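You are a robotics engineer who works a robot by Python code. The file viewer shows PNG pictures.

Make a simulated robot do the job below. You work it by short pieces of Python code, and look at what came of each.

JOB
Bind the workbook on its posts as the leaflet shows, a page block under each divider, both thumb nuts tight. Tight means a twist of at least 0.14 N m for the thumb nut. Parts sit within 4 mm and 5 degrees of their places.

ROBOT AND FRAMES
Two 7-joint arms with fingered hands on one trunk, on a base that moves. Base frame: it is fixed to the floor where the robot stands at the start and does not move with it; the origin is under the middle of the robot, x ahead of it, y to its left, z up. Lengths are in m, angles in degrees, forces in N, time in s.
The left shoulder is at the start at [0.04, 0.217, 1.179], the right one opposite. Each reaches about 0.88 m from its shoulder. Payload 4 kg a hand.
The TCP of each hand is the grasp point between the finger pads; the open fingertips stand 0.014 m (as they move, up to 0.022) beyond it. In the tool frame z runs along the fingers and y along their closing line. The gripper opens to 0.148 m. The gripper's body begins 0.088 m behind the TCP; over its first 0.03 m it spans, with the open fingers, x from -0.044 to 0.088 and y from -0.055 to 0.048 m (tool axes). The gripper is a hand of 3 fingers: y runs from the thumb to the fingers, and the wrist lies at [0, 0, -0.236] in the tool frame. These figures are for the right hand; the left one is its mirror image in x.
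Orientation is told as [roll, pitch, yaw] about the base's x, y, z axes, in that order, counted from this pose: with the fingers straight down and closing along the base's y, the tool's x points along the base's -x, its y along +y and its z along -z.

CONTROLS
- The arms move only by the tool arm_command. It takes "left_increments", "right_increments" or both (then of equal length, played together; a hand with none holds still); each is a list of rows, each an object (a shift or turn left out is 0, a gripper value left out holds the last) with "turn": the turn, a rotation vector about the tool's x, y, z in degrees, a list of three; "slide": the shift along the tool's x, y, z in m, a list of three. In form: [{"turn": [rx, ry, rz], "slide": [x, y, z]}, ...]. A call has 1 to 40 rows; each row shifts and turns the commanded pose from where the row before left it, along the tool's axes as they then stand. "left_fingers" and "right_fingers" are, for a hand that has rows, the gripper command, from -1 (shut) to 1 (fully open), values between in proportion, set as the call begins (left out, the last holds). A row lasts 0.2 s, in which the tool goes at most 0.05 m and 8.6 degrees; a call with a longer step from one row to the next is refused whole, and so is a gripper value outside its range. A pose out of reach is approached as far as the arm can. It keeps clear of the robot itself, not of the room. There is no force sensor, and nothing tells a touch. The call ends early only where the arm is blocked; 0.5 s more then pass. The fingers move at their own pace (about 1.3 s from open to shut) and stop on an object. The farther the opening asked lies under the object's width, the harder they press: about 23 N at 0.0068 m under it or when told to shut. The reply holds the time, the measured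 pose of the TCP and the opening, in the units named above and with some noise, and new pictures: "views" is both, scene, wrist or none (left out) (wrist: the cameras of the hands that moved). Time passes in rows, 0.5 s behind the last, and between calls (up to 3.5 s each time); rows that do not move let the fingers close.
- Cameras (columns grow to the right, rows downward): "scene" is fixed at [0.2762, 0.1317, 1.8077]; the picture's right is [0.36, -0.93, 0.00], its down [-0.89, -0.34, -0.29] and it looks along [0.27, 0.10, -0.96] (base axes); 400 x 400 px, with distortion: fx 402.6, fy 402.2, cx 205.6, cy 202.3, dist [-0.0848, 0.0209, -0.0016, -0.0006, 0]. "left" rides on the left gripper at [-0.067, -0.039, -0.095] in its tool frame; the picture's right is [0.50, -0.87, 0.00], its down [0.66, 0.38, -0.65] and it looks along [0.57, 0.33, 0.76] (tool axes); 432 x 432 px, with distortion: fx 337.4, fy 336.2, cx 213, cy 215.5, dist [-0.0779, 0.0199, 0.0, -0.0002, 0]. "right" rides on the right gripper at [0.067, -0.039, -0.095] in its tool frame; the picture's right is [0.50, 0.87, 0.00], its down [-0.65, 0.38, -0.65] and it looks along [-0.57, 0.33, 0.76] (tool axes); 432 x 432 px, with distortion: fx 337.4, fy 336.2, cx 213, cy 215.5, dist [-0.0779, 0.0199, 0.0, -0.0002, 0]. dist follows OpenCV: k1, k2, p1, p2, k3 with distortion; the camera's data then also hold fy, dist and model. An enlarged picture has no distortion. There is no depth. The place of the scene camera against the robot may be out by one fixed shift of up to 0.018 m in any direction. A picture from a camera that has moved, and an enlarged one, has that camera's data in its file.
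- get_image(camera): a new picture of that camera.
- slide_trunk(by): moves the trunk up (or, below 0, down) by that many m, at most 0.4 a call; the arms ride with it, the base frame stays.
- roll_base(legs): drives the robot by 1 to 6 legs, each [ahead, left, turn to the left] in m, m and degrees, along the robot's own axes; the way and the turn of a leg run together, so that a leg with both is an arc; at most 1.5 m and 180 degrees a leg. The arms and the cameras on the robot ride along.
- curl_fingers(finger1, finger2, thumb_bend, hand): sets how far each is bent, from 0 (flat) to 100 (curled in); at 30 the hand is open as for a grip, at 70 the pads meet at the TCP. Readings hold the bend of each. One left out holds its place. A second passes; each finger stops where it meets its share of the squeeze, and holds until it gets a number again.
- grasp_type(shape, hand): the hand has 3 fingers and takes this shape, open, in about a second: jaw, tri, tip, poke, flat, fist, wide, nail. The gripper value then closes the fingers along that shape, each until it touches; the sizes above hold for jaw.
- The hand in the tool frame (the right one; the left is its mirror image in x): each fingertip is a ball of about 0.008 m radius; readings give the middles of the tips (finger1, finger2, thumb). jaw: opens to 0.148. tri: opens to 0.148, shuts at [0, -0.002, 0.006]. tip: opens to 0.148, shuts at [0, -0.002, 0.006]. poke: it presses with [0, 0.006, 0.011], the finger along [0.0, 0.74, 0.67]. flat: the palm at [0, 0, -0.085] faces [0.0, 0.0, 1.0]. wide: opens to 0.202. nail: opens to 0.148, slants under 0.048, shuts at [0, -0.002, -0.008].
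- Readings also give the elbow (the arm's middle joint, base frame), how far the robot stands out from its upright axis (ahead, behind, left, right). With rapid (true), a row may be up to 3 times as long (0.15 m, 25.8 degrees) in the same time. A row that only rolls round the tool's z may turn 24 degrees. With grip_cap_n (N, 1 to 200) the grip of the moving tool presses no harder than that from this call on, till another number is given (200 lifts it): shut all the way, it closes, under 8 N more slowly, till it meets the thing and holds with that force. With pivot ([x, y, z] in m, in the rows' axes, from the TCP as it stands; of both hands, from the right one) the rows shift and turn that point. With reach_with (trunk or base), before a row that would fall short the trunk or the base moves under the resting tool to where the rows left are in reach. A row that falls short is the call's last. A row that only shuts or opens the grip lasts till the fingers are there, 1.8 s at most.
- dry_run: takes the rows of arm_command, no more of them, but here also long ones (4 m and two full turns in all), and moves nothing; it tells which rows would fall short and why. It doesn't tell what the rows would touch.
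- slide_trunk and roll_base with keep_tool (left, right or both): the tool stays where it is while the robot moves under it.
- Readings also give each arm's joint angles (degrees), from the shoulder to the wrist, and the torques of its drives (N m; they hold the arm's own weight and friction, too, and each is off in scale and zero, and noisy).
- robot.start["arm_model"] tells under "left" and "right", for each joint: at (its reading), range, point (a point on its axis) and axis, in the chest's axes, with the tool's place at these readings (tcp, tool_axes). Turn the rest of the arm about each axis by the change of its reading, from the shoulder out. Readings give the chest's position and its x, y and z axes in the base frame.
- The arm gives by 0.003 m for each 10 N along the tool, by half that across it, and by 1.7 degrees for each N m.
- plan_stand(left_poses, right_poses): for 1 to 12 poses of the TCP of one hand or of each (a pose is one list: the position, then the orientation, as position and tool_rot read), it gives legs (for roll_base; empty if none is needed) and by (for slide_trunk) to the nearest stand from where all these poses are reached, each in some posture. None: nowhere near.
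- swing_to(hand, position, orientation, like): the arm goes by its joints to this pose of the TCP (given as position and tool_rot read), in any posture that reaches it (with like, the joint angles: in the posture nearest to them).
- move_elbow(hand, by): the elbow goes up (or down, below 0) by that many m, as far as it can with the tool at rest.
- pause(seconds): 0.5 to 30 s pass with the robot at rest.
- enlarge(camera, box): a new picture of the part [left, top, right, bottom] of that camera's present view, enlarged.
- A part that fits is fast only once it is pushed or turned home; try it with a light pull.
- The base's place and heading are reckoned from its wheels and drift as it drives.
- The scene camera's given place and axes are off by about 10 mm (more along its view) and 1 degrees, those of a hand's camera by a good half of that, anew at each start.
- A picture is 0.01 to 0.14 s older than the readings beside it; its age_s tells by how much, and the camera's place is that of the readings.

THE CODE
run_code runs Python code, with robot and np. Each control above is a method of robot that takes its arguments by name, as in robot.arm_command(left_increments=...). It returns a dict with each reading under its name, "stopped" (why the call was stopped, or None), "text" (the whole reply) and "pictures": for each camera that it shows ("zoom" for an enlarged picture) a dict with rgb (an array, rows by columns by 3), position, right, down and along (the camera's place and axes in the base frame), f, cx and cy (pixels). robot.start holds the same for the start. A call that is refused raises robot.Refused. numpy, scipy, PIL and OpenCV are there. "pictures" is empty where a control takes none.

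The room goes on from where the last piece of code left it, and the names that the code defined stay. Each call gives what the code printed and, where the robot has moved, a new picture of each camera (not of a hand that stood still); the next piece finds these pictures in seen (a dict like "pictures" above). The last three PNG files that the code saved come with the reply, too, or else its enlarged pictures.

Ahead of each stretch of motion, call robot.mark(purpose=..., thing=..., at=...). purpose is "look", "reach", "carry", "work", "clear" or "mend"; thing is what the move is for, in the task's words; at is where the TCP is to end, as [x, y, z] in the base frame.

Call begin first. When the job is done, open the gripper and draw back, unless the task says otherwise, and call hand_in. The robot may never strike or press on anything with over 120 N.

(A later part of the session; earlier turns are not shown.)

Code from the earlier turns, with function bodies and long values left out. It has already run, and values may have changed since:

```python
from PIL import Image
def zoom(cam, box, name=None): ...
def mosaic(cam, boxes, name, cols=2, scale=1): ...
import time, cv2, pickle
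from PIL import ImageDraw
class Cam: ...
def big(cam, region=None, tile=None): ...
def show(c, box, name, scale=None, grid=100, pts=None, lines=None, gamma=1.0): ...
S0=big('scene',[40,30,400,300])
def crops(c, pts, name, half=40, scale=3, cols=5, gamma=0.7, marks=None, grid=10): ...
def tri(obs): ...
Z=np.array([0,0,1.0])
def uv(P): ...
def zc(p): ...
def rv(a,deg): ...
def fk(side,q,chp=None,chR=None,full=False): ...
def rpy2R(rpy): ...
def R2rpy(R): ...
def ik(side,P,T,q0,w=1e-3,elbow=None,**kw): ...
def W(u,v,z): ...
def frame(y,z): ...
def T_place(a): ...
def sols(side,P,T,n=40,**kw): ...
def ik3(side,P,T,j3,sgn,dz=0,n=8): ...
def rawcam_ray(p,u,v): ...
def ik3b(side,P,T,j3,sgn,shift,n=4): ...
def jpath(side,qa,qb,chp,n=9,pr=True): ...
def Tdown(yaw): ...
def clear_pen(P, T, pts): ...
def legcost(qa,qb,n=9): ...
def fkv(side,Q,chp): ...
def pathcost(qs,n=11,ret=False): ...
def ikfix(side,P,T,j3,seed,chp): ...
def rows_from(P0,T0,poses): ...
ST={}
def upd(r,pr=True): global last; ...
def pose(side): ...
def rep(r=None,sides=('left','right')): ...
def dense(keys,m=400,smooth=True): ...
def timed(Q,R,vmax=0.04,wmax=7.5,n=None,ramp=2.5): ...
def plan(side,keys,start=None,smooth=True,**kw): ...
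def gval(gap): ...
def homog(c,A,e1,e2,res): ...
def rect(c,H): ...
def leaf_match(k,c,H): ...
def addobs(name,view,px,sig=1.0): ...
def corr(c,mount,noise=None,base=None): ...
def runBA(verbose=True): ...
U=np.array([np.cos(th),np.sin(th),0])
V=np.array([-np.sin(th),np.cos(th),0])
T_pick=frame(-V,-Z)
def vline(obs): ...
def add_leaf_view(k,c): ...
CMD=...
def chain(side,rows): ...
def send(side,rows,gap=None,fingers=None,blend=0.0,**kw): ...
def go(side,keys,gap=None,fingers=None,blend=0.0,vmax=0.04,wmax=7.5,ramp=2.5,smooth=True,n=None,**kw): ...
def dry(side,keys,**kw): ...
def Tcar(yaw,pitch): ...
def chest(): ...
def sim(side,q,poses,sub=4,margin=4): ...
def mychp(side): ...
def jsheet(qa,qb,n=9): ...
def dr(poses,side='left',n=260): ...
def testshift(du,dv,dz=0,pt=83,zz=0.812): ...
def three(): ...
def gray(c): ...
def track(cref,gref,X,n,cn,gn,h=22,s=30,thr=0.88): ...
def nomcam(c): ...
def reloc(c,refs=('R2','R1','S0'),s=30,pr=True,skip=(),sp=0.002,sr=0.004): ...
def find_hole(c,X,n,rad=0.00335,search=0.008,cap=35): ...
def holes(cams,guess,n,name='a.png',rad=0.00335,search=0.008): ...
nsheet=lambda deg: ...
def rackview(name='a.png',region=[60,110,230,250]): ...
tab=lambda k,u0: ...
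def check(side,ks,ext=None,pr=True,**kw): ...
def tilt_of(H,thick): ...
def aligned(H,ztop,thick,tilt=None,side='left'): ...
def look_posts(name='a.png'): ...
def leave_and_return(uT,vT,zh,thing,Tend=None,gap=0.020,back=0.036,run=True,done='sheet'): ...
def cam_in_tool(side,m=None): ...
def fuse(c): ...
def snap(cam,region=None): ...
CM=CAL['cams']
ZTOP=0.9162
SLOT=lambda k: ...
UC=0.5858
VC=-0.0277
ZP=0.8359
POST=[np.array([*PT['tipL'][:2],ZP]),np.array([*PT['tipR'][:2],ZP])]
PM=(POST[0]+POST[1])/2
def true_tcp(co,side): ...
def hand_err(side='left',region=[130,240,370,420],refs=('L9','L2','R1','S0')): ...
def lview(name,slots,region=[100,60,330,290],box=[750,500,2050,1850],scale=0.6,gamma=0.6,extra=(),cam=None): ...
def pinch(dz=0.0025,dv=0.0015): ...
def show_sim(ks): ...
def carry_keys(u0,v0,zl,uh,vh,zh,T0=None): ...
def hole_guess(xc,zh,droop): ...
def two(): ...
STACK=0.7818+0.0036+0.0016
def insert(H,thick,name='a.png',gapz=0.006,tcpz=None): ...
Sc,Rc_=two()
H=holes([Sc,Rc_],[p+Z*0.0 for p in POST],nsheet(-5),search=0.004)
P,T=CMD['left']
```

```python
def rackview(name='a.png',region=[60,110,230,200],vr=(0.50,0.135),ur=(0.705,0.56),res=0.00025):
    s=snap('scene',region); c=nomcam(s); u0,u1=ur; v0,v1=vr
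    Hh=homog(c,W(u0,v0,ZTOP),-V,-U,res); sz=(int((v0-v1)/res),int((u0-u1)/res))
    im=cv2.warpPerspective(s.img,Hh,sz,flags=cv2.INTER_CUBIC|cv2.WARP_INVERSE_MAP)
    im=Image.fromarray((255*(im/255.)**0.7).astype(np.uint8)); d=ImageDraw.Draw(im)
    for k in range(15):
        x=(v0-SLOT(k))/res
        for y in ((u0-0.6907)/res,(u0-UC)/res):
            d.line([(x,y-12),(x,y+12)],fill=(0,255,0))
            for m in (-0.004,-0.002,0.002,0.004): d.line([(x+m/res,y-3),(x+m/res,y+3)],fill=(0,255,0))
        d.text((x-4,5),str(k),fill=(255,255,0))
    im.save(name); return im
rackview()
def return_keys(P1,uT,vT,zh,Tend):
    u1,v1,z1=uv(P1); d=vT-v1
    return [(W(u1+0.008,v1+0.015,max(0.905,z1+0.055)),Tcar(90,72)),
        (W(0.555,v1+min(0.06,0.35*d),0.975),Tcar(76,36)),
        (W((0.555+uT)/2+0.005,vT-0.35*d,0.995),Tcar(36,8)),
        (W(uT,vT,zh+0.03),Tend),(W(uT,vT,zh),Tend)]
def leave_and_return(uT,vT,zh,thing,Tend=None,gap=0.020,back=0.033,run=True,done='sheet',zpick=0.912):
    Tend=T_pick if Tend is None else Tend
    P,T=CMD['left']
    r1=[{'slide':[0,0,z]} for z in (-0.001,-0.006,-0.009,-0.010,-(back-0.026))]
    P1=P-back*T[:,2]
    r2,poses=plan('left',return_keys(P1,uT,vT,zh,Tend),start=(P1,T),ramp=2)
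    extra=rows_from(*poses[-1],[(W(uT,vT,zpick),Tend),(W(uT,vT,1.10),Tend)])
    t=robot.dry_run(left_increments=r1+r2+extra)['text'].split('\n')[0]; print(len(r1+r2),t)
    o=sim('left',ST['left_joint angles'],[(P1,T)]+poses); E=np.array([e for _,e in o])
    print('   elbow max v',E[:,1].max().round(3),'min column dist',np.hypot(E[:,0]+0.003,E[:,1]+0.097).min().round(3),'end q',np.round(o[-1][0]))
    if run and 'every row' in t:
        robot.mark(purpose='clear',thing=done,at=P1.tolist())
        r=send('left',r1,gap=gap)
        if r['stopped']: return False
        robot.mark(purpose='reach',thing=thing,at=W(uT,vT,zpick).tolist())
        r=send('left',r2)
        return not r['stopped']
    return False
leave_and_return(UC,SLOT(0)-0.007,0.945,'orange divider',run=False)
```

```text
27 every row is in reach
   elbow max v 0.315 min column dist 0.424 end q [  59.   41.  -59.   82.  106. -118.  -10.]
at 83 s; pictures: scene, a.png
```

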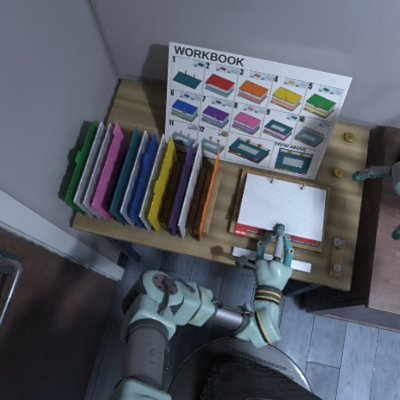

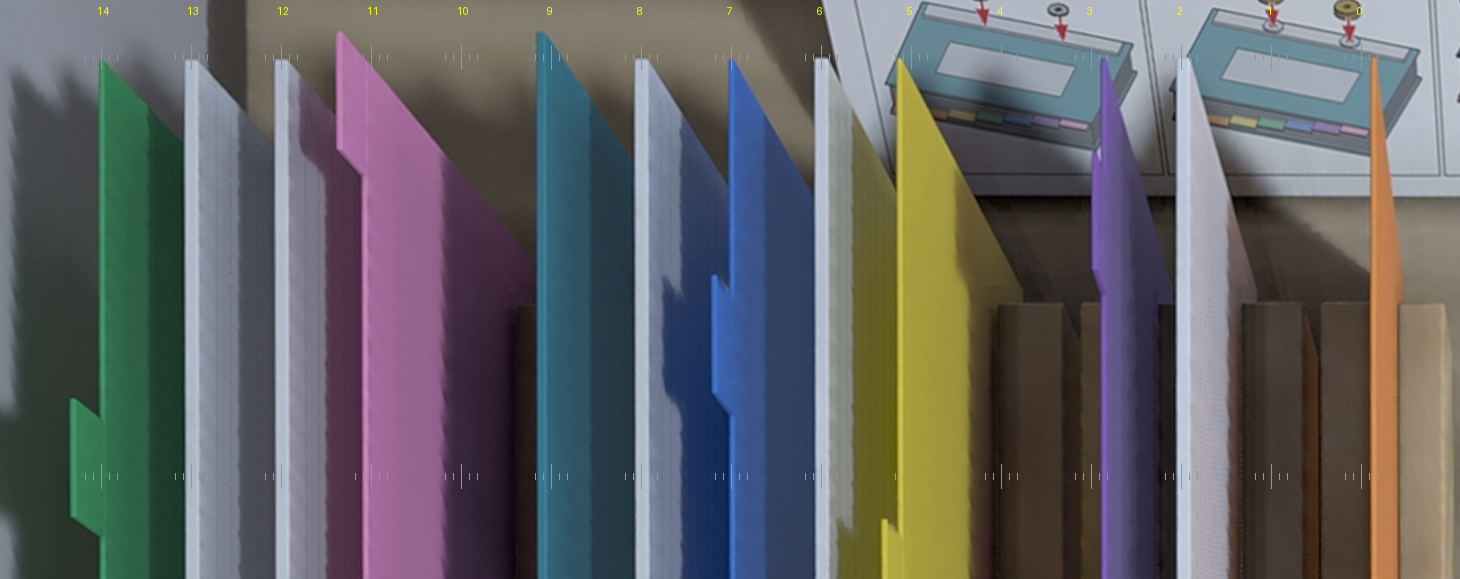

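```python
EOFF=W(0.0005,0.0009,0.0007)   # true minus commanded at the rack
def at_rack(u,v,z): return uv(W(u,v,z)-EOFF)
u_,v_,z_=at_rack(UC,SLOT(0)-0.0058,0.9115)
def return_keys(P1,uT,vT,zh,Tend):
    u1,v1,z1=uv(P1); d=vT-v1
    ks=[(W(u1+0.008,v1+0.015,max(0.905,z1+0.055)),Tcar(90,72)),
        (W(0.555,v1+min(0.06,0.35*d),0.975),Tcar(76,36)),
        (W((0.555+uT)/2+0.005,vT-0.35*d,0.995),Tcar(36,8)),
        (W(uT,vT,0.968),Tend)]
    return ks+[(W(uT,vT,max(zh,0.945)),Tend)]
def leave_and_return(uT,vT,zh,thing,Tend=None,gap=0.020,back=0.033,run=True,done='sheet',zpick=0.912):
    Tend=T_pick if Tend is None else Tend
    P,T=CMD['left']
    r1=[{'slide':[0,0,z]} for z in (-0.001,-0.006,-0.009,-0.010,-(back-0.026))]
    P1=P-back*T[:,2]
    r2,poses=plan('left',return_keys(P1,uT,vT,zh,Tend),start=(P1,T),ramp=2)
    if zh<0.945:
        r3,p3=plan('left',[(W(uT,vT,zh),Tend)],start=poses[-1],vmax=0.007,ramp=0.5); r2+=r3; poses+=p3
    extra=rows_from(*poses[-1],[(W(uT,vT,zpick),Tend),(W(uT,vT,1.10),Tend)])
    t=robot.dry_run(left_increments=r1+r2+extra)['text'].split('\n')[0]; print(len(r1+r2),t)
    o=sim('left',ST['left_joint angles'],[(P1,T)]+poses); E=np.array([e for _,e in o])
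    print('   elbow max v',E[:,1].max().round(3),'min column dist',np.hypot(E[:,0]+0.003,E[:,1]+0.097).min().round(3),'end q',np.round(o[-1][0]))
    if run and 'every row' in t:
        robot.mark(purpose='clear',thing=done,at=P1.tolist())
        r=send('left',r1,gap=gap)
        if r['stopped']: return False
        robot.mark(purpose='reach',thing=thing,at=W(uT,vT,zpick).tolist())
        r=send('left',r2)
        return not r['stopped']
    return False
if leave_and_return(u_,v_,z_,'orange divider',done='page block'):
    STACK+=0.0036
    l_=lview('a.png',[0]); look_posts('b.png')
```

```text
32 every row is in reach
   elbow max v 0.314 min column dist 0.424 end q [  56.   40.  -57.   79.  101. -114.  -14.]
t 84.5 n 5 left uvz [ 0.5093 -0.0283  0.8283] err mm [-0.1 -0.2  1.4] deg [ 0.14  0.08 -0.21] gap 0.019 trunk 0.035
   q [37.7, 22.7, -106.4, 90.2, -8.4, -110.6, -25.7] elb [0.283 0.21  1.02 ] tq [11.27, 1.21, 3.46, 3.6, -0.9, -0.73, 0.01]
   tips [[-0.0158, 0.0085, 0.0062], [0.0146, 0.0087, 0.0056], [0.0008, -0.0161, 0.0058]] [65.0, 65.0, 65.0]
t 91.1 n 27 left uvz [0.583  0.1525 0.91  ] err mm [-2.3 -0.5 -0.8] deg [-0.1   0.   -0.21] gap 0.019 trunk 0.035
   q [56.8, 40.6, -59.9, 80.0, 101.2, -112.2, -14.2] elb [0.342 0.307 1.154] tq [17.02, 4.61, 5.48, 2.92, -0.03, -0.08, 0.05]
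   tips [[-0.0158, 0.0085, 0.0062], [0.0152, 0.009, 0.0055], [0.0008, -0.0161, 0.0058]] [65.0, 65.0, 65.0]
at 91 s; pictures: scene, left, a.png, b.png
```

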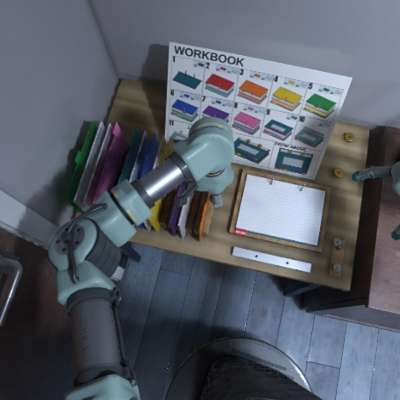

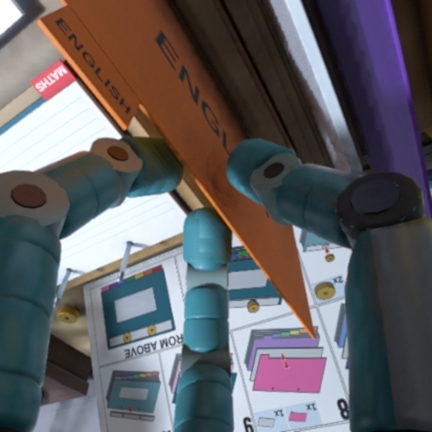

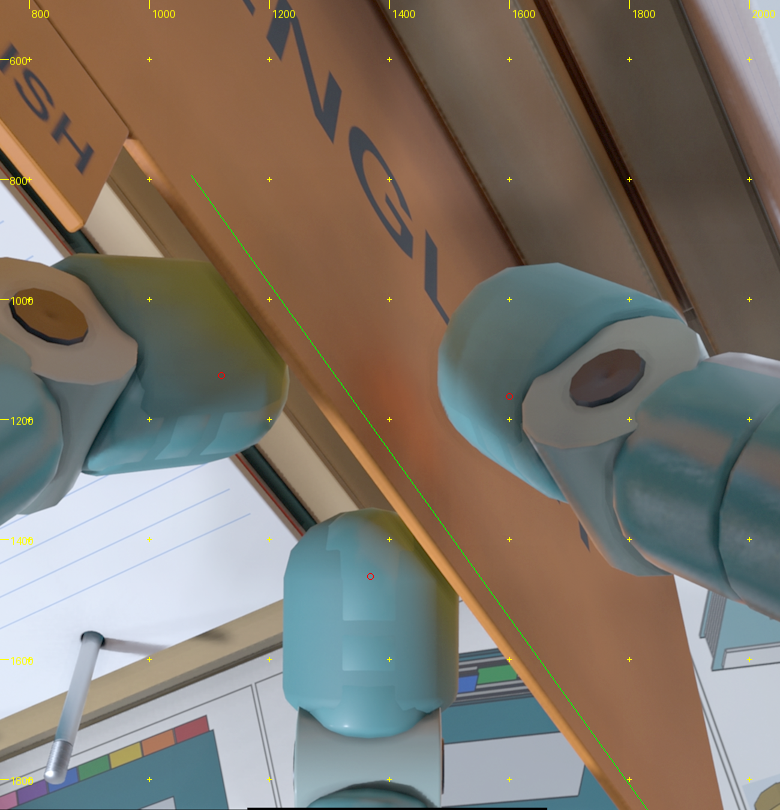

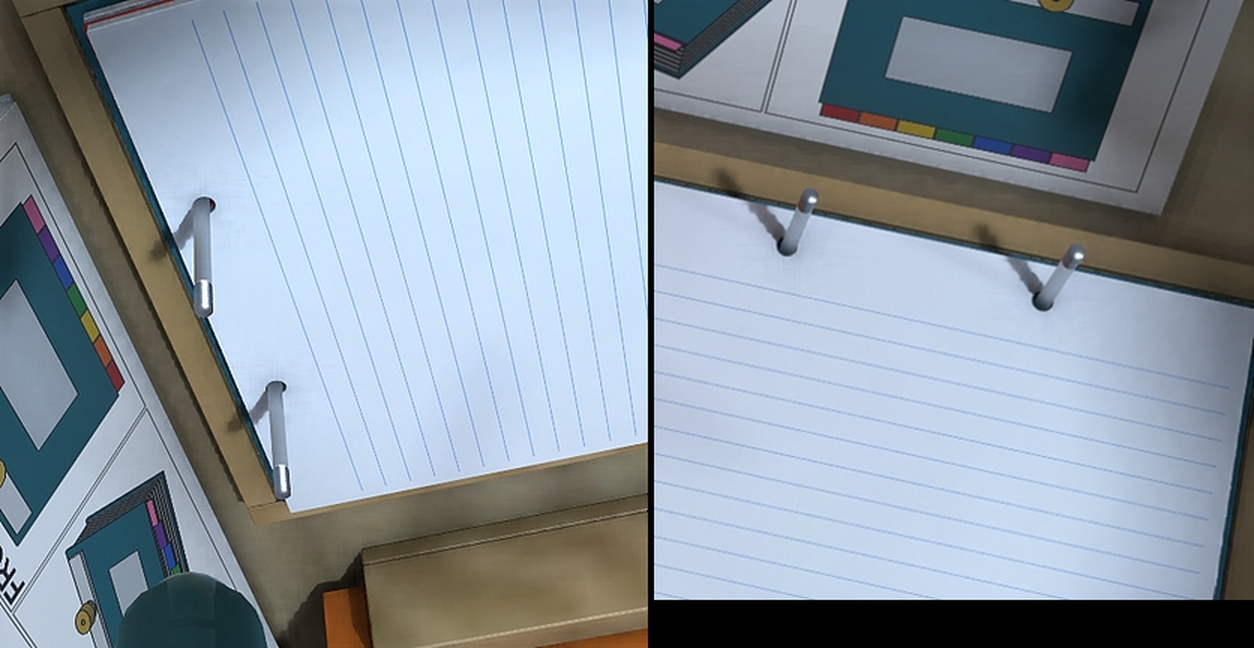

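```python
def highlight(c,px):
    x,y=int(px[0]),int(px[1]); g=c.img[y-7:y+8,x-7:x+8].astype(float).min(2); w=np.maximum(g-0.85*g.max(),0)
    yy,xx=np.mgrid[-7:8,-7:8]; return np.array([x+(w*xx).sum()/w.sum(),y+(w*yy).sum()/w.sum()]),g.max()
HL0=[highlight(S0,p)[0] for p in [(1807,1253),(1996,1292)]]; POST0=[p.copy() for p in POST]
def posts():
    global POST,PM
    s=snap('scene',[250,145,317,212]); c=CM['S0']; out=[]
    for h,p0 in zip(HL0,POST0):
        q,m=highlight(s,h); d=c.onz(*q,ZP)-c.onz(*h,ZP); out.append(p0+d); print('post shift mm',np.round(uv(d)*1e3,2),m)
    return out
posts()
def lift_carry(thing,thick,depth_z,xc=0.0,zl=1.095,droop=2.5,T0=None,zhole=0.136,ext=((-0.108,0.108),(0,0.147))):
    u0,v0,z0=uv(CMD['left'][0]); zh=zhole-depth_z-0.002
    zhov=ZP+0.016+zh*np.sin(np.radians(5+droop))-0.002
    ks=carry_keys(u0,v0,zl,uv(PM)[0]-zh*np.cos(np.radians(5+droop))-0.0005,VC+xc-0.001,zhov,T0)
    if not check('left',ks,ext=ext): return None
    robot.mark(purpose='carry',thing=thing,at=(ks[-1][0]-Z*0.04).tolist())
    r=go('left',ks)
    if r['stopped']: return None
    Sc,Rc_=two(); H=holes([Sc,Rc_],hole_guess(xc,zh,droop),nsheet(5+droop),search=0.009); print('tilt',tilt_of(H,thick)); return H
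pinch(dz=0,dv=0.003)
H=lift_carry('orange divider',0.0016,0.005,droop=1.5)
```

```text
post shift mm [-0.79  0.08  0.  ] 255.0
post shift mm [-0.78  0.1   0.  ] 255.0
t 92.1 n 2 left uvz [0.5844 0.1552 0.9132] err mm [-0.9 -0.8  2.4] deg [-0.1   0.1  -0.21] gap 0.0011 trunk 0.035
   q [56.9, 40.8, -59.8, 79.8, 101.4, -112.2, -14.6] elb [0.345 0.307 1.154] tq [17.28, 4.27, 5.28, 2.08, -0.13, -0.02, -0.03]
   tips [[-0.0079, 0.0053, 0.007], [0.008, 0.0048, 0.007], [-0.0002, -0.0112, 0.0074]] [69.0, 69.0, 69.0]
27 every row is in reach | {'rack': 0.016, 'wall': 0.344, 'leaf': 0.025, 'rhand': 0.055}
t 98.8 n 27 left uvz [ 0.5444 -0.0283  0.8657] err mm [-0.4  0.4  1.2] deg [-0.3   0.1   0.19] gap 0.0008 trunk 0.035
   q [38.6, 23.5, -100.8, 90.4, -12.9, -108.0, -30.6] elb [0.29  0.213 1.026] tq [12.65, 1.53, 3.95, 4.3, -0.98, -0.59, 0.01]
   tips [[-0.0044, 0.0042, 0.0042], [0.0058, 0.0039, 0.0048], [0.0002, -0.0062, 0.0047]] [71.0, 71.0, 70.0]
  hole [0.6725 0.0125 0.8516] res mm [0.01 0.01] score [0.82, 0.66]
  hole [ 0.6745 -0.0675  0.8541] res mm [0.07 0.07] score [0.79, 0.63]
  off post uvz mm [-0.8   0.21 15.69]
  off post uvz mm [ 1.1   0.26 18.25]
tilt 6.421645655628435
at 99 s; pictures: scene, left, a.png
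```

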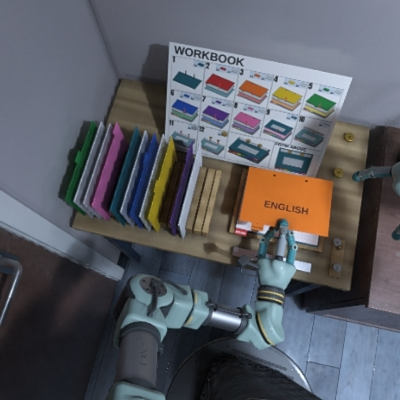

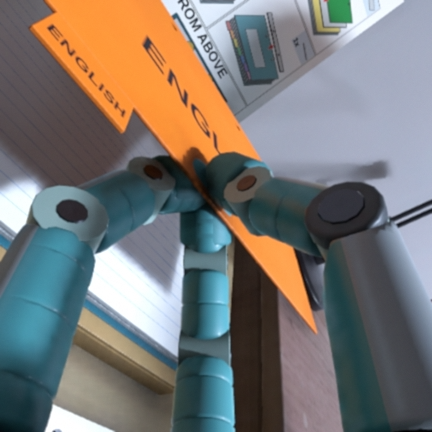

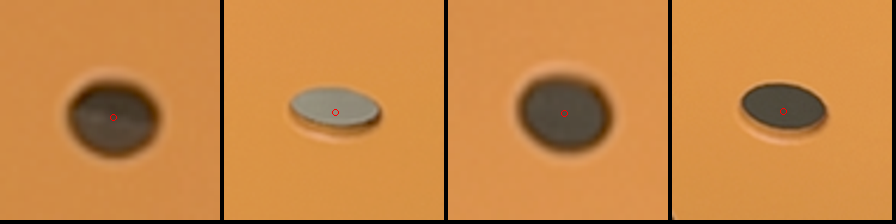

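```python
def setposts(ps):
    global POST,PM
    POST=ps; PM=(POST[0]+POST[1])/2-U*0.0002
setposts([p+U*-0.00079+V*0.00009 for p in POST0])
def low_hover(H,thick,name='a.png'):
    t=float(np.clip(tilt_of(H,thick),6.5,9))
    go('left',[aligned(H,ZP+0.0028+thick,thick,t)],vmax=0.008,ramp=1)
    Sc,Rc_=two(); return holes([Sc,Rc_],[p+Z*(0.0028+thick) for p in POST],nsheet(t),name=name,search=0.004)
def insert(H,thick,name='b.png',gapz=0.006,tcpz=None):
    t0=tilt_of(H,thick); zend=STACK+thick+gapz
    want=max(0.8215,STACK+0.029) if tcpz is None else tcpz
    tl=np.arange(4,13.01,0.25); te=tl[np.argmin([abs(aligned(H,zend,thick,t)[0][2]-want) for t in tl])]
    zmid=max(0.827,zend+0.002); zh=(H[0][2]+H[1][2])/2
    ks=[aligned(H,zh-0.001,thick,t0),aligned(H,zmid,thick,t0),aligned(H,zend,thick,te)]
    print('end TCP',uv(ks[-1][0]),'tilt',te,np.round(R2rpy(ks[-1][1]),1))
    r1=rows_from(*CMD['left'],ks[:1])
    r2,p2=plan('left',ks[1:2],start=ks[0],vmax=0.0045,ramp=0.5)
    r3,p3=plan('left',ks[2:],start=ks[1],vmax=0.011,ramp=1)
    t=robot.dry_run(left_increments=r1+r2+r3)['text'].split('\n')[0]
    if 'every row' not in t: print(t); return
    send('left',r1+r2+r3)
    look_posts(name)
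def good(H,tol=0.0012): return all(np.linalg.norm((h-p)[:2])<tol for h,p in zip(H,POST))
H=low_hover(H,0.0016)
if good(H): insert(H,0.0016)
```

```text
t 99.9 n 3 left uvz [ 0.5429 -0.0248  0.854 ] err mm [-0.8  1.4  1.9] deg [-0.02  0.2   0.36] gap 0.0008 trunk 0.035
   q [38.5, 23.4, -102.4, 88.1, -14.1, -106.5, -30.7] elb [0.29  0.212 1.027] tq [12.39, 0.87, 3.56, 3.16, -0.82, -0.63, -0.1]
   tips [[-0.0044, 0.0042, 0.0042], [0.0058, 0.0039, 0.0048], [0.0002, -0.0062, 0.0047]] [71.0, 71.0, 70.0]
  hole [0.6719 0.0129 0.84  ] res mm [0.05 0.05] score [0.79, 0.7]
  hole [ 0.6722 -0.0672  0.8397] res mm [0.02 0.02] score [0.78, 0.67]
  off post uvz mm [-0.64  0.47  4.14]
  off post uvz mm [-0.43  0.47  3.8 ]
end TCP [ 0.5458 -0.0262  0.8217] tilt 11.75 [-79.8  -1.4  95.3]
t 101.8 n 7 left uvz [ 0.5449 -0.0248  0.8224] err mm [-0.9  1.4  0.7] deg [ 0.16  0.04 -0.17] gap 0.0008 trunk 0.035
   q [39.5, 22.6, -104.6, 85.1, -11.1, -102.0, -30.0] elb [0.295 0.207 1.027] tq [12.83, 1.01, 3.73, 3.25, -0.8, -0.63, -0.08]
   tips [[-0.0044, 0.0042, 0.0042], [0.0058, 0.0039, 0.0048], [0.0002, -0.0062, 0.0047]] [71.0, 71.0, 70.0]
at 102 s; pictures: scene, left, a.png, b.png
```

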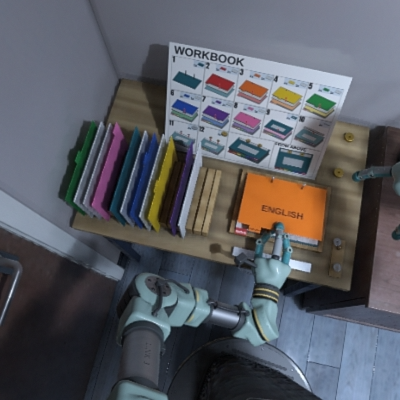

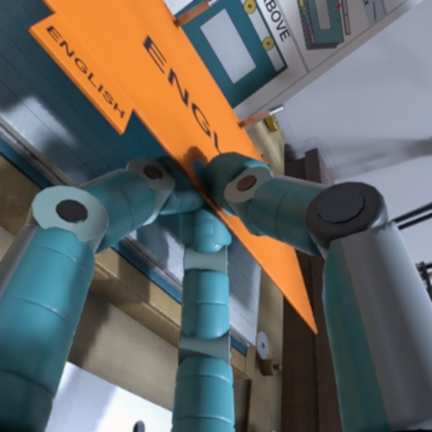

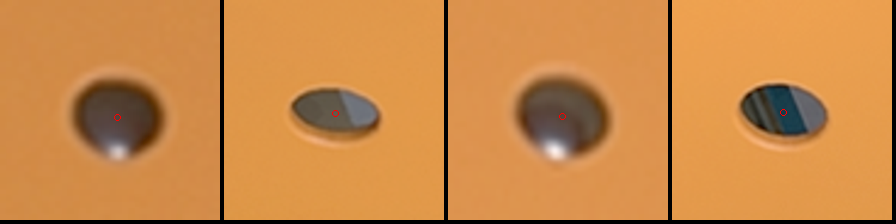

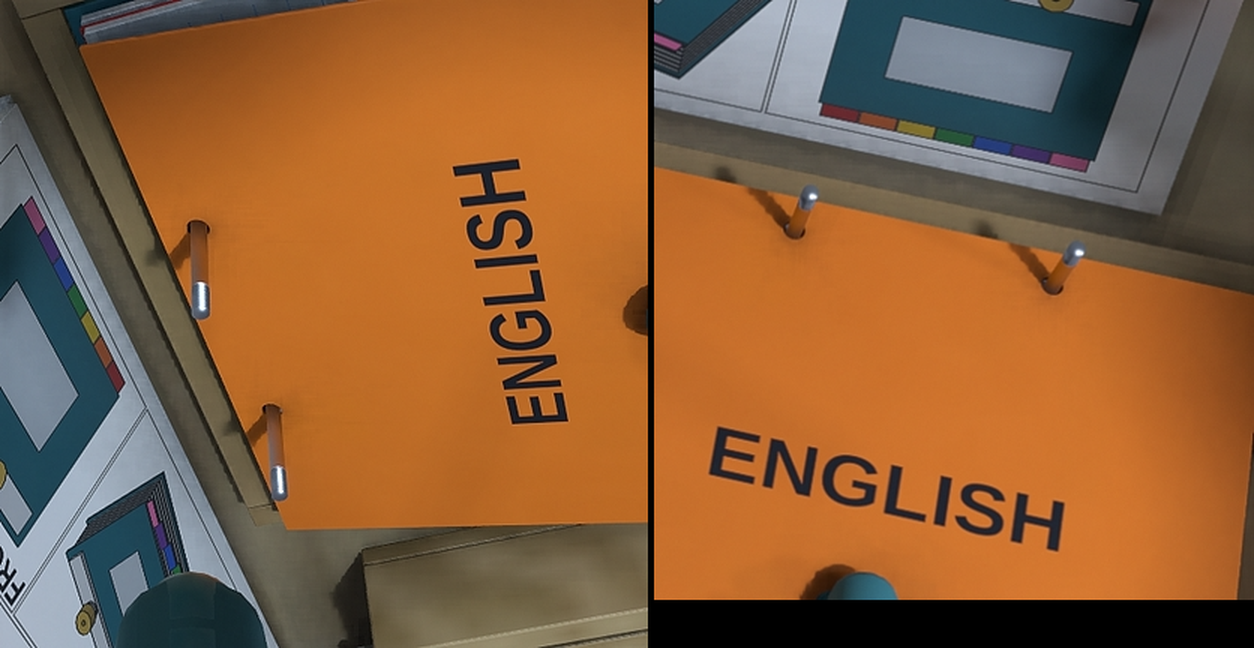

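```python
u_,v_,z_=at_rack(UC,SLOT(2)-0.0082,0.916)
if leave_and_return(u_,v_,z_,'page block',done='orange divider'):
    STACK+=0.0016
    setposts(posts())
    l_=lview('a.png',[2,3]); look_posts('b.png')
```

```text
32 every row is in reach
   elbow max v 0.329 min column dist 0.426 end q [  53.   42.  -50.   78.  100. -117.  -19.]
t 103.2 n 5 left uvz [ 0.5143 -0.0251  0.8299] err mm [1.  0.3 2.4] deg [ 0.26  0.04 -0.17] gap 0.0195 trunk 0.035
   q [36.4, 24.0, -103.3, 90.7, -11.8, -106.8, -31.2] elb [0.28  0.221 1.018] tq [11.01, 1.55, 3.68, 3.59, -0.92, -0.71, 0.03]
   tips [[-0.0147, 0.0095, 0.0068], [0.0155, 0.0091, 0.0059], [0.0003, -0.0182, 0.006]] [65.0, 65.0, 65.0]
t 109.5 n 27 left uvz [0.5843 0.1973 0.9157] err mm [-1.   1.7  0.4] deg [-0.1   0.2  -0.21] gap 0.0196 trunk 0.035
   q [52.7, 42.6, -50.7, 78.6, 101.0, -117.4, -18.3] elb [0.331 0.324 1.144] tq [16.71, 5.51, 5.11, 3.02, 0.04, -0.12, 0.02]
   tips [[-0.0147, 0.0095, 0.0068], [0.0158, 0.0088, 0.0064], [0.0003, -0.0182, 0.006]] [65.0, 65.0, 65.0]
post shift mm [-0.14  0.08  0.  ] 255.0
post shift mm [-0.15  0.05  0.  ] 255.0
at 110 s; pictures: scene, left, a.png, b.png
```

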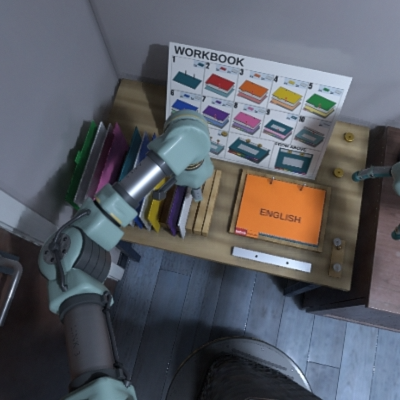

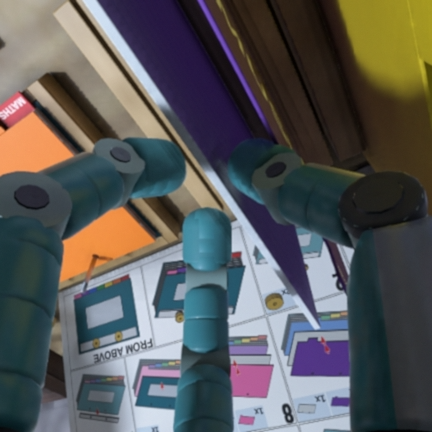

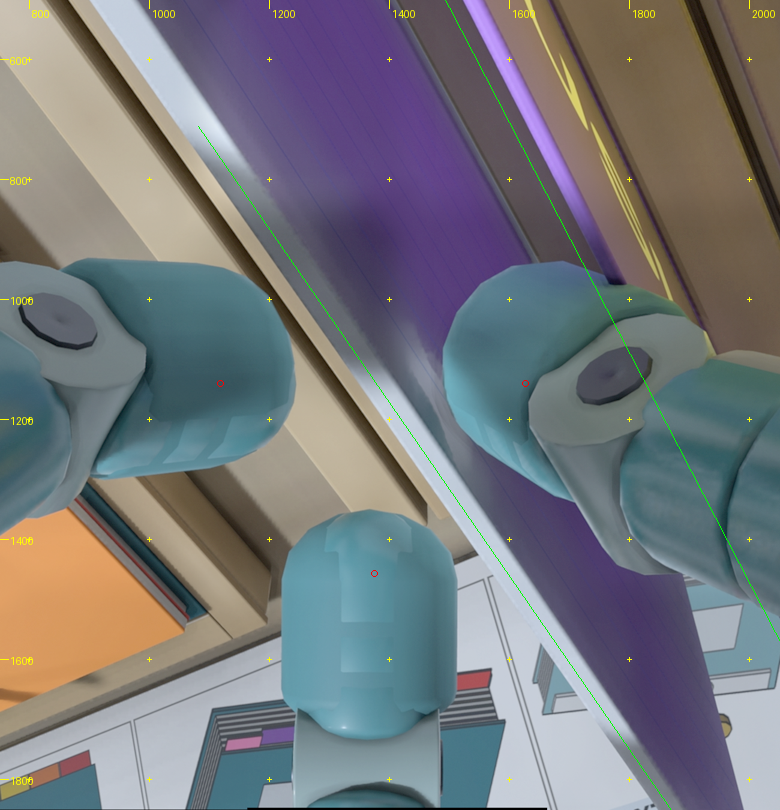

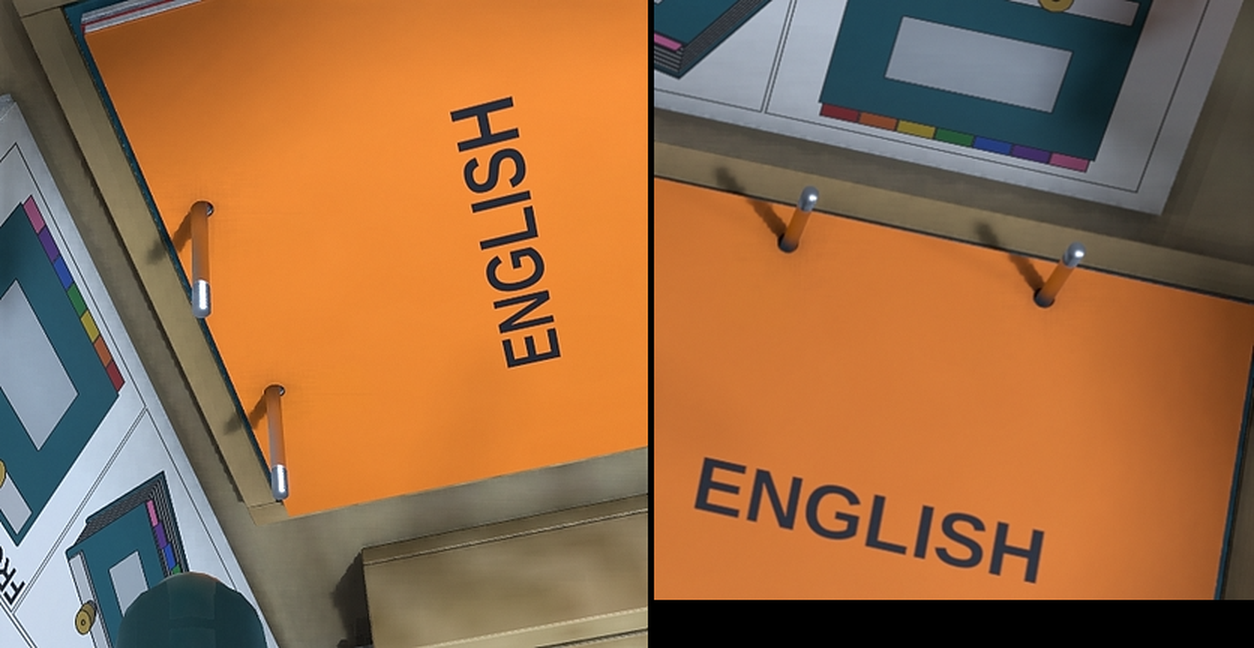

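```python
def pinch(dz=0.0025,dv=0.0015):
    P,T=CMD['left']; send('left',rows_from(P,T,[(P-Z*dz*0.5+V*dv*0.5,T),(P-Z*dz+V*dv,T),(P-Z*dz+V*dv,T)]),fingers=-1)
def place(thing,thick,depth,droop,**kw):
    global H
    ik_={k:kw.pop(k) for k in ('gapz','tcpz') if k in kw}
    H=lift_carry(thing,thick,depth,droop=droop,**kw)
    if H is None: return
    H=low_hover(H,thick)
    if good(H): insert(H,thick,**ik_)
    else: print('not aligned')
pinch(dz=0.0028,dv=0.004)
place('page block',0.0036,0.003,2.8)
```

```text
t 110.7 n 3 left uvz [0.5844 0.2006 0.9141] err mm [-0.9  1.   1.6] deg [-0.1   0.2  -0.11] gap 0.0041 trunk 0.035
   q [52.4, 42.8, -50.5, 78.2, 100.6, -116.9, -19.2] elb [0.329 0.324 1.144] tq [17.03, 5.13, 5.29, 2.66, -0.11, 0.09, -0.05]
   tips [[-0.0048, 0.0047, 0.0047], [0.0075, 0.0047, 0.0041], [0.0003, -0.0094, 0.0055]] [71.0, 70.0, 69.0]
27 every row is in reach | {'rack': 0.016, 'wall': 0.312, 'leaf': 0.026, 'rhand': 0.055}
t 117.4 n 27 left uvz [ 0.5424 -0.0291  0.8681] err mm [-0.3 -0.4  0.4] deg [-0.2   0.1  -0.01] gap 0.0039 trunk 0.035
   q [38.7, 23.6, -100.9, 91.0, -12.6, -108.6, -30.7] elb [0.292 0.212 1.029] tq [13.42, 1.35, 3.79, 3.74, -1.06, -0.75, 0.01]
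   tips [[-0.0042, 0.0051, 0.0049], [0.0043, 0.0048, 0.0032], [0.0004, -0.0081, 0.0055]] [71.0, 71.0, 69.0]
  hole [0.674  0.0099 0.8531] res mm [0.01 0.01] score [0.9, 0.82]
  hole [ 0.6745 -0.0702  0.8537] res mm [0.01 0.01] score [0.89, 0.85]
  off post uvz mm [ 0.83 -2.55 17.24]
  off post uvz mm [ 1.24 -2.52 17.76]
tilt 7.848200854681104
t 118.4 n 3 left uvz [ 0.5398 -0.025   0.8578] err mm [-2.   0.6  1.2] deg [0.03 0.3  0.28] gap 0.0039 trunk 0.035
   q [38.1, 23.4, -101.4, 89.3, -13.3, -107.8, -30.0] elb [0.288 0.212 1.023] tq [12.13, 1.59, 3.42, 3.08, -1.14, -0.75, 0.01]
   tips [[-0.0042, 0.0051, 0.0049], [0.0043, 0.0048, 0.0032], [0.0004, -0.0081, 0.0055]] [71.0, 71.0, 69.0]
  hole [0.6727 0.0137 0.8425] res mm [0.03 0.03] score [0.9, 0.83]
  hole [ 0.6732 -0.0664  0.8424] res mm [0.03 0.03] score [0.91, 0.82]
  off post uvz mm [-0.52  1.31  6.59]
  off post uvz mm [-0.11  1.31  6.5 ]
not aligned
at 118 s; pictures: scene, left, a.png
```

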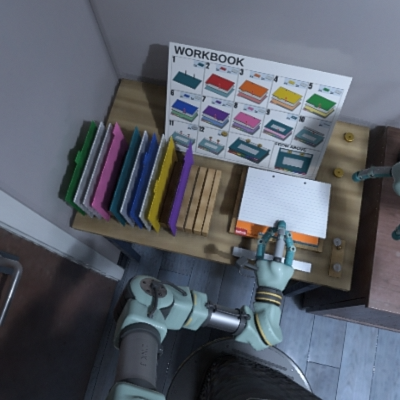

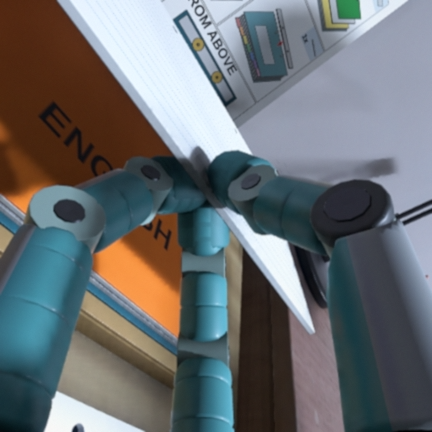

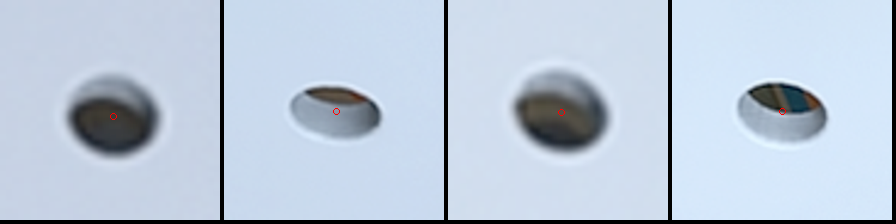

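```python
def damp(H,g=0.8):
    m=(H[0]+H[1])/2-(POST[0]+POST[1])/2; return [h-(1-g)*(m@V)*V for h in H]
insert(damp(H),0.0036)
```

```text
end TCP [ 0.5429 -0.0259  0.8215] tilt 10.25 [-82.6  -0.3  96.3]
t 120.5 n 8 left uvz [ 0.544  -0.0268  0.824 ] err mm [ 1.1 -0.9  2.5] deg [ 0.02 -0.04  0.09] gap 0.0039 trunk 0.035
   q [37.1, 21.4, -102.5, 82.5, -14.5, -103.2, -27.9] elb [0.285 0.202 1.017] tq [12.02, 0.19, 3.64, 2.86, -0.99, -0.74, -0.03]
   tips [[-0.0042, 0.0051, 0.0049], [0.0043, 0.0048, 0.0032], [0.0004, -0.0081, 0.0055]] [71.0, 71.0, 69.0]
at 120 s; pictures: scene, left, b.png
```

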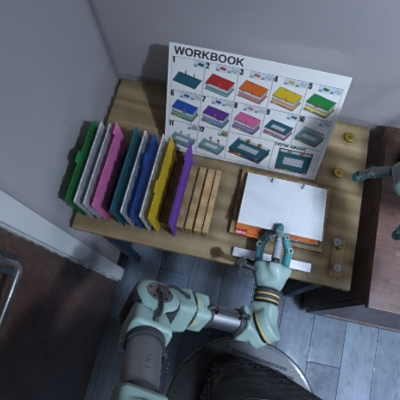

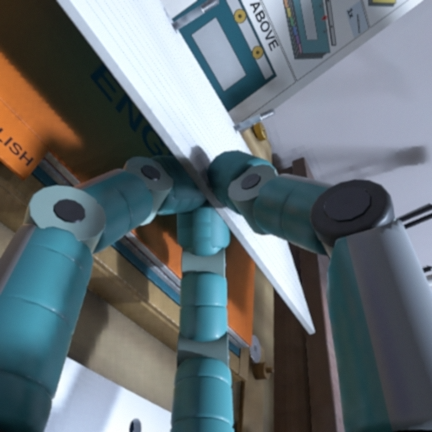

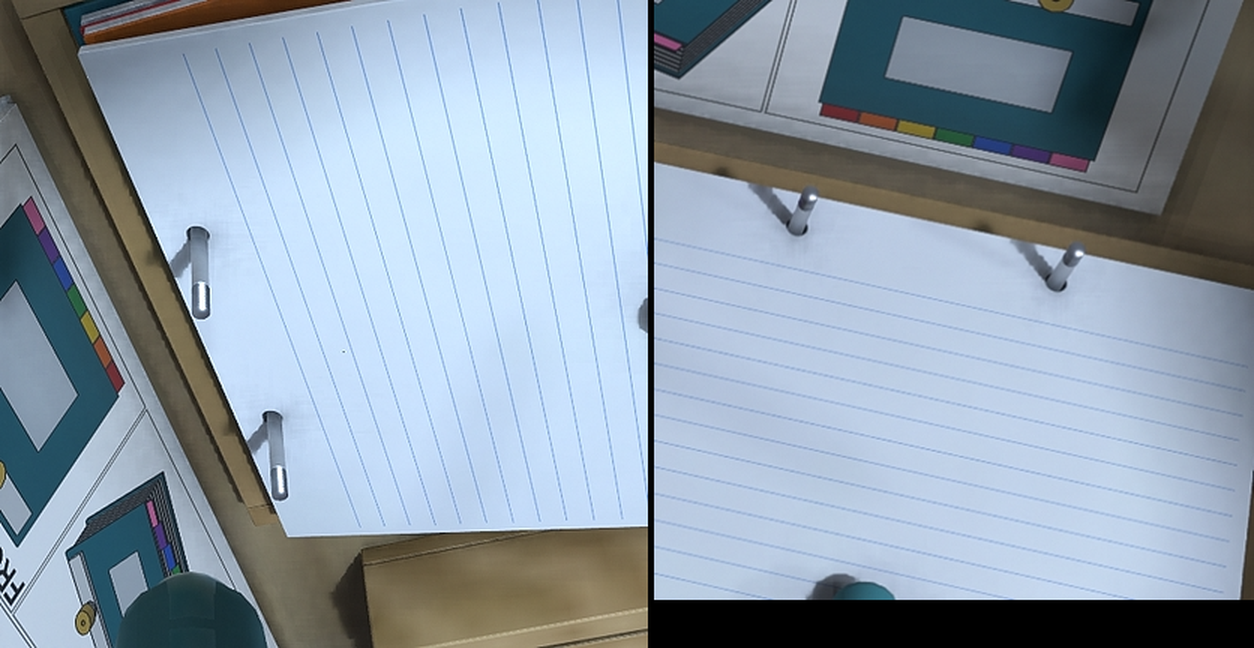

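```python
UY=0.559
tab=lambda k,u0,lean=0:[W(u0,SLOT(k)+lean,ZTOP),W(u0,SLOT(k)+lean*1.1,0.9323),W(u0+0.03,SLOT(k)+lean*1.1,0.9323),W(u0+0.03,SLOT(k)+lean,ZTOP)]
def return_keys(P1,uT,vT,zh,Tend):
    u1,v1,z1=uv(P1); d=vT-v1
    ks=[(W(u1+0.008,v1+0.015,max(0.905,z1+0.055)),Tcar(90,72)),
        (W(0.555,v1+min(0.06,0.35*d),0.978),Tcar(76,36)),
        (W((0.555+uT)/2+0.005,vT-0.35*d,1.0),Tcar(36,8)),
        (W(uT,vT,0.975),Tend)]
    return ks+[(W(uT,vT,max(zh,0.955)),Tend)]
def leave_and_return(uT,vT,zh,thing,Tend=None,gap=0.020,back=0.033,run=True,done='sheet',zpick=0.912):
    Tend=T_pick if Tend is None else Tend
    P,T=CMD['left']
    r1=[{'slide':[0,0,z]} for z in (-0.001,-0.006,-0.009,-0.010,-(back-0.026))]
    P1=P-back*T[:,2]
    r2,poses=plan('left',return_keys(P1,uT,vT,zh,Tend),start=(P1,T),ramp=2)
    if zh<0.955:
        r3,p3=plan('left',[(W(uT,vT,zh),Tend)],start=poses[-1],vmax=0.008,ramp=0.5); r2+=r3; poses+=p3
    extra=rows_from(*poses[-1],[(W(uT,vT,zpick),Tend),(W(uT,vT,1.10),Tend)])
    t=robot.dry_run(left_increments=r1+r2+extra)['text'].split('\n')[0]; print(len(r1+r2),t)
    o=sim('left',ST['left_joint angles'],[(P1,T)]+poses); E=np.array([e for _,e in o])
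    print('   elbow max v',E[:,1].max().round(3),'min column dist',np.hypot(E[:,0]+0.003,E[:,1]+0.097).min().round(3),'end q',np.round(o[-1][0]))
    if run and 'every row' in t:
        robot.mark(purpose='clear',thing=done,at=P1.tolist())
        r=send('left',r1,gap=gap)
        if r['stopped']: return False
        robot.mark(purpose='reach',thing=thing,at=W(uT,vT,min(zh,0.93)).tolist())
        r=send('left',r2)
        return not r['stopped']
    return False
u_,v_,z_=at_rack(UY,SLOT(5)-0.004,0.9285)
if leave_and_return(u_,v_,z_,'yellow divider',done='page block'):
    STACK+=0.0036
    setposts(posts())
    l_=lview('a.png',[6],extra=[tab(5,0.541,0.0027)]); look_posts('b.png')
```

```text
31 every row is in reach
   elbow max v 0.375 min column dist 0.415 end q [  47.   51.  -43.   83.  103. -118.  -24.]
t 121.9 n 5 left uvz [ 0.5097 -0.0269  0.8269] err mm [-0.6 -1.3  1.1] deg [-0.07  0.16  0.19] gap 0.0191 trunk 0.035
   q [34.8, 22.6, -102.9, 87.8, -13.9, -108.9, -27.5] elb [0.271 0.21  1.012] tq [10.67, 1.32, 3.41, 3.63, -0.9, -0.75, 0.03]
   tips [[-0.0165, 0.0101, 0.0071], [0.015, 0.0095, 0.006], [0.0005, -0.0176, 0.0056]] [64.0, 65.0, 65.0]
t 128.1 n 26 left uvz [0.5578 0.2662 0.9293] err mm [-0.7 -1.1  1.5] deg [-0.2   0.3  -0.01] gap 0.019 trunk 0.035
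   q [48.7, 52.1, -46.8, 83.2, 104.2, -116.5, -23.6] elb [0.29  0.371 1.156] tq [14.94, 7.16, 5.15, 2.69, -0.02, -0.08, 0.02]
   tips [[-0.0165, 0.0101, 0.0071], [0.015, 0.0095, 0.006], [0.0005, -0.0176, 0.0056]] [64.0, 65.0, 65.0]
post shift mm [-0.6   0.19  0.  ] 255.0
post shift mm [-0.6   0.18  0.  ] 255.0
at 128 s; pictures: scene, left, a.png, b.png
```

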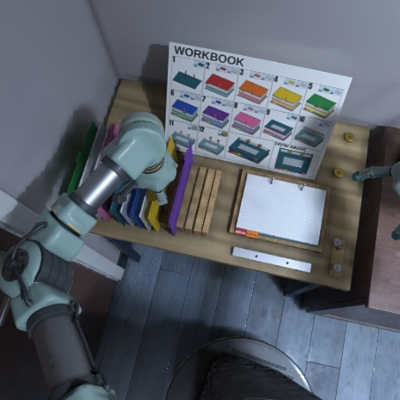

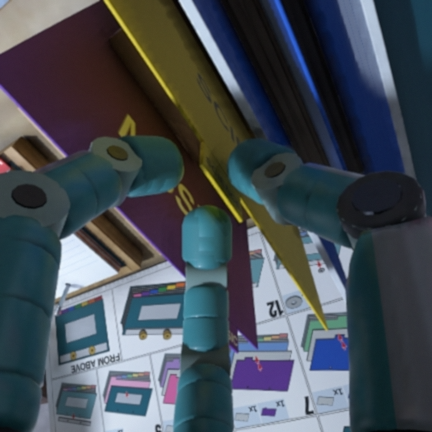

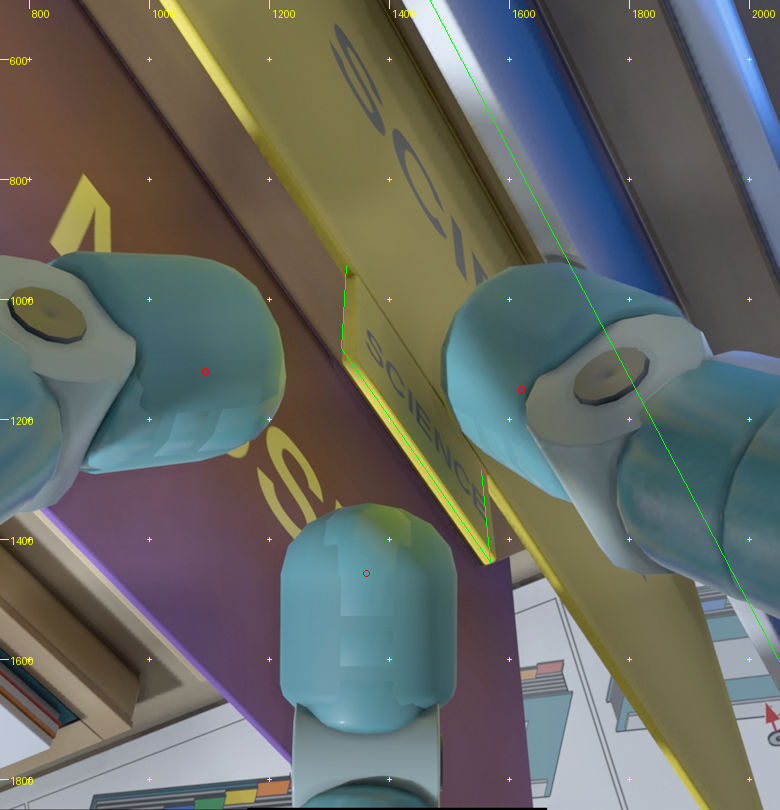

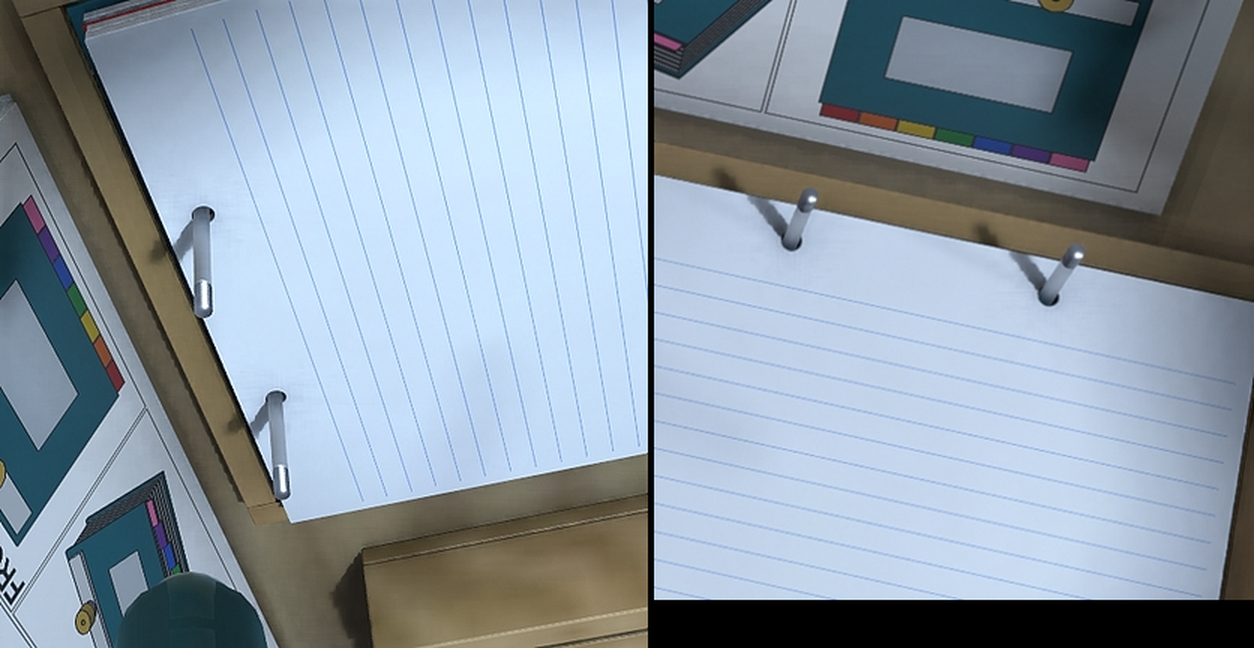

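```python
def low_hover(H,thick,name='a.png'):
    t=float(np.clip(tilt_of(H,thick),6.5,9)); k=aligned(H,ZP+0.0028+thick,thick,t)
    go('left',[(k[0]-V*0.0006+U*0.0002,k[1])],vmax=0.008,ramp=1)
    Sc,Rc_=two(); return holes([Sc,Rc_],[p+Z*(0.0028+thick) for p in POST],nsheet(t),name=name,search=0.004)
def good(H,tol=0.0016): return all(np.linalg.norm((h-p)[:2])<tol for h,p in zip(H,POST))
pinch(dz=0.0,dv=0.003)
place('yellow divider',0.0016,-0.0123,1.7,xc=UC-UY,zl=1.11,ext=((-0.08,0.134),(0,0.162)))
```

```text
t 129.3 n 3 left uvz [0.5575 0.2703 0.928 ] err mm [-1.   0.   0.2] deg [-0.2   0.4  -0.01] gap 0.0 trunk 0.035
   q [48.7, 52.3, -46.7, 82.9, 104.2, -116.3, -24.1] elb [0.294 0.371 1.156] tq [14.69, 6.97, 5.59, 2.65, -0.04, 0.04, 0.05]
   tips [[-0.0053, 0.0039, 0.0049], [0.0059, 0.0047, 0.0048], [0.0006, -0.0067, 0.0051]] [70.0, 71.0, 70.0]
27 every row is in reach | {'rack': 0.016, 'wall': 0.252, 'leaf': 0.027, 'rhand': 0.055}
t 136.1 n 27 left uvz [ 0.5234 -0.0024  0.8666] err mm [-3.4 -0.5 -0.4] deg [-0.1   0.1  -0.01] gap 0.0 trunk 0.035
   q [34.5, 28.0, -97.5, 95.2, -17.7, -106.9, -33.0] elb [0.272 0.242 1.021] tq [11.54, 2.09, 3.24, 3.43, -0.96, -0.55, -0.03]
   tips [[-0.0059, 0.0042, 0.0054], [0.0052, 0.0051, 0.0045], [-0.0003, -0.006, 0.0056]] [71.0, 71.0, 70.0]
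  hole [0.6705 0.0123 0.8489] res mm [0.06 0.06] score [0.79, 0.67]
  hole [ 0.6722 -0.0677  0.8469] res mm [0.07 0.07] score [0.79, 0.66]
  off post uvz mm [-2.23 -0.19 12.98]
  off post uvz mm [-0.67 -0.19 10.98]
tilt 8.369178510913443
t 137.0 n 3 left uvz [0.527  0.0011 0.861 ] err mm [-1.9  0.2  2.3] deg [0.13 0.11 0.2 ] gap 0.0 trunk 0.035
   q [34.7, 28.4, -98.3, 93.6, -19.3, -104.8, -30.8] elb [0.268 0.244 1.02 ] tq [11.88, 2.56, 3.2, 3.31, -1.02, -0.61, 0.02]
   tips [[-0.0059, 0.0042, 0.0054], [0.0052, 0.0051, 0.0045], [-0.0003, -0.006, 0.0056]] [71.0, 71.0, 70.0]
  hole [0.6736 0.0134 0.8416] res mm [0.03 0.03] score [0.78, 0.73]
  hole [ 0.674  -0.0667  0.8413] res mm [0.01 0.01] score [0.76, 0.71]
  off post uvz mm [0.86 0.91 5.72]
  off post uvz mm [1.2  0.87 5.38]
end TCP [0.5285 0.0008 0.8247] tilt 9.5 [-83.4   1.7  95.6]
t 139.0 n 7 left uvz [ 0.5267 -0.0004  0.8255] err mm [-1.8 -1.1  0.8] deg [-0.18  0.17 -0.01] gap 0.0 trunk 0.035
   q [33.4, 26.6, -99.2, 87.1, -21.1, -101.0, -27.8] elb [0.265 0.237 1.014] tq [10.54, 1.45, 3.13, 3.39, -0.91, -0.62, 0.0]
   tips [[-0.0059, 0.0042, 0.0054], [0.0052, 0.0051, 0.0045], [-0.0003, -0.006, 0.0056]] [71.0, 71.0, 70.0]
at 139 s; pictures: scene, left, a.png, b.png
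```

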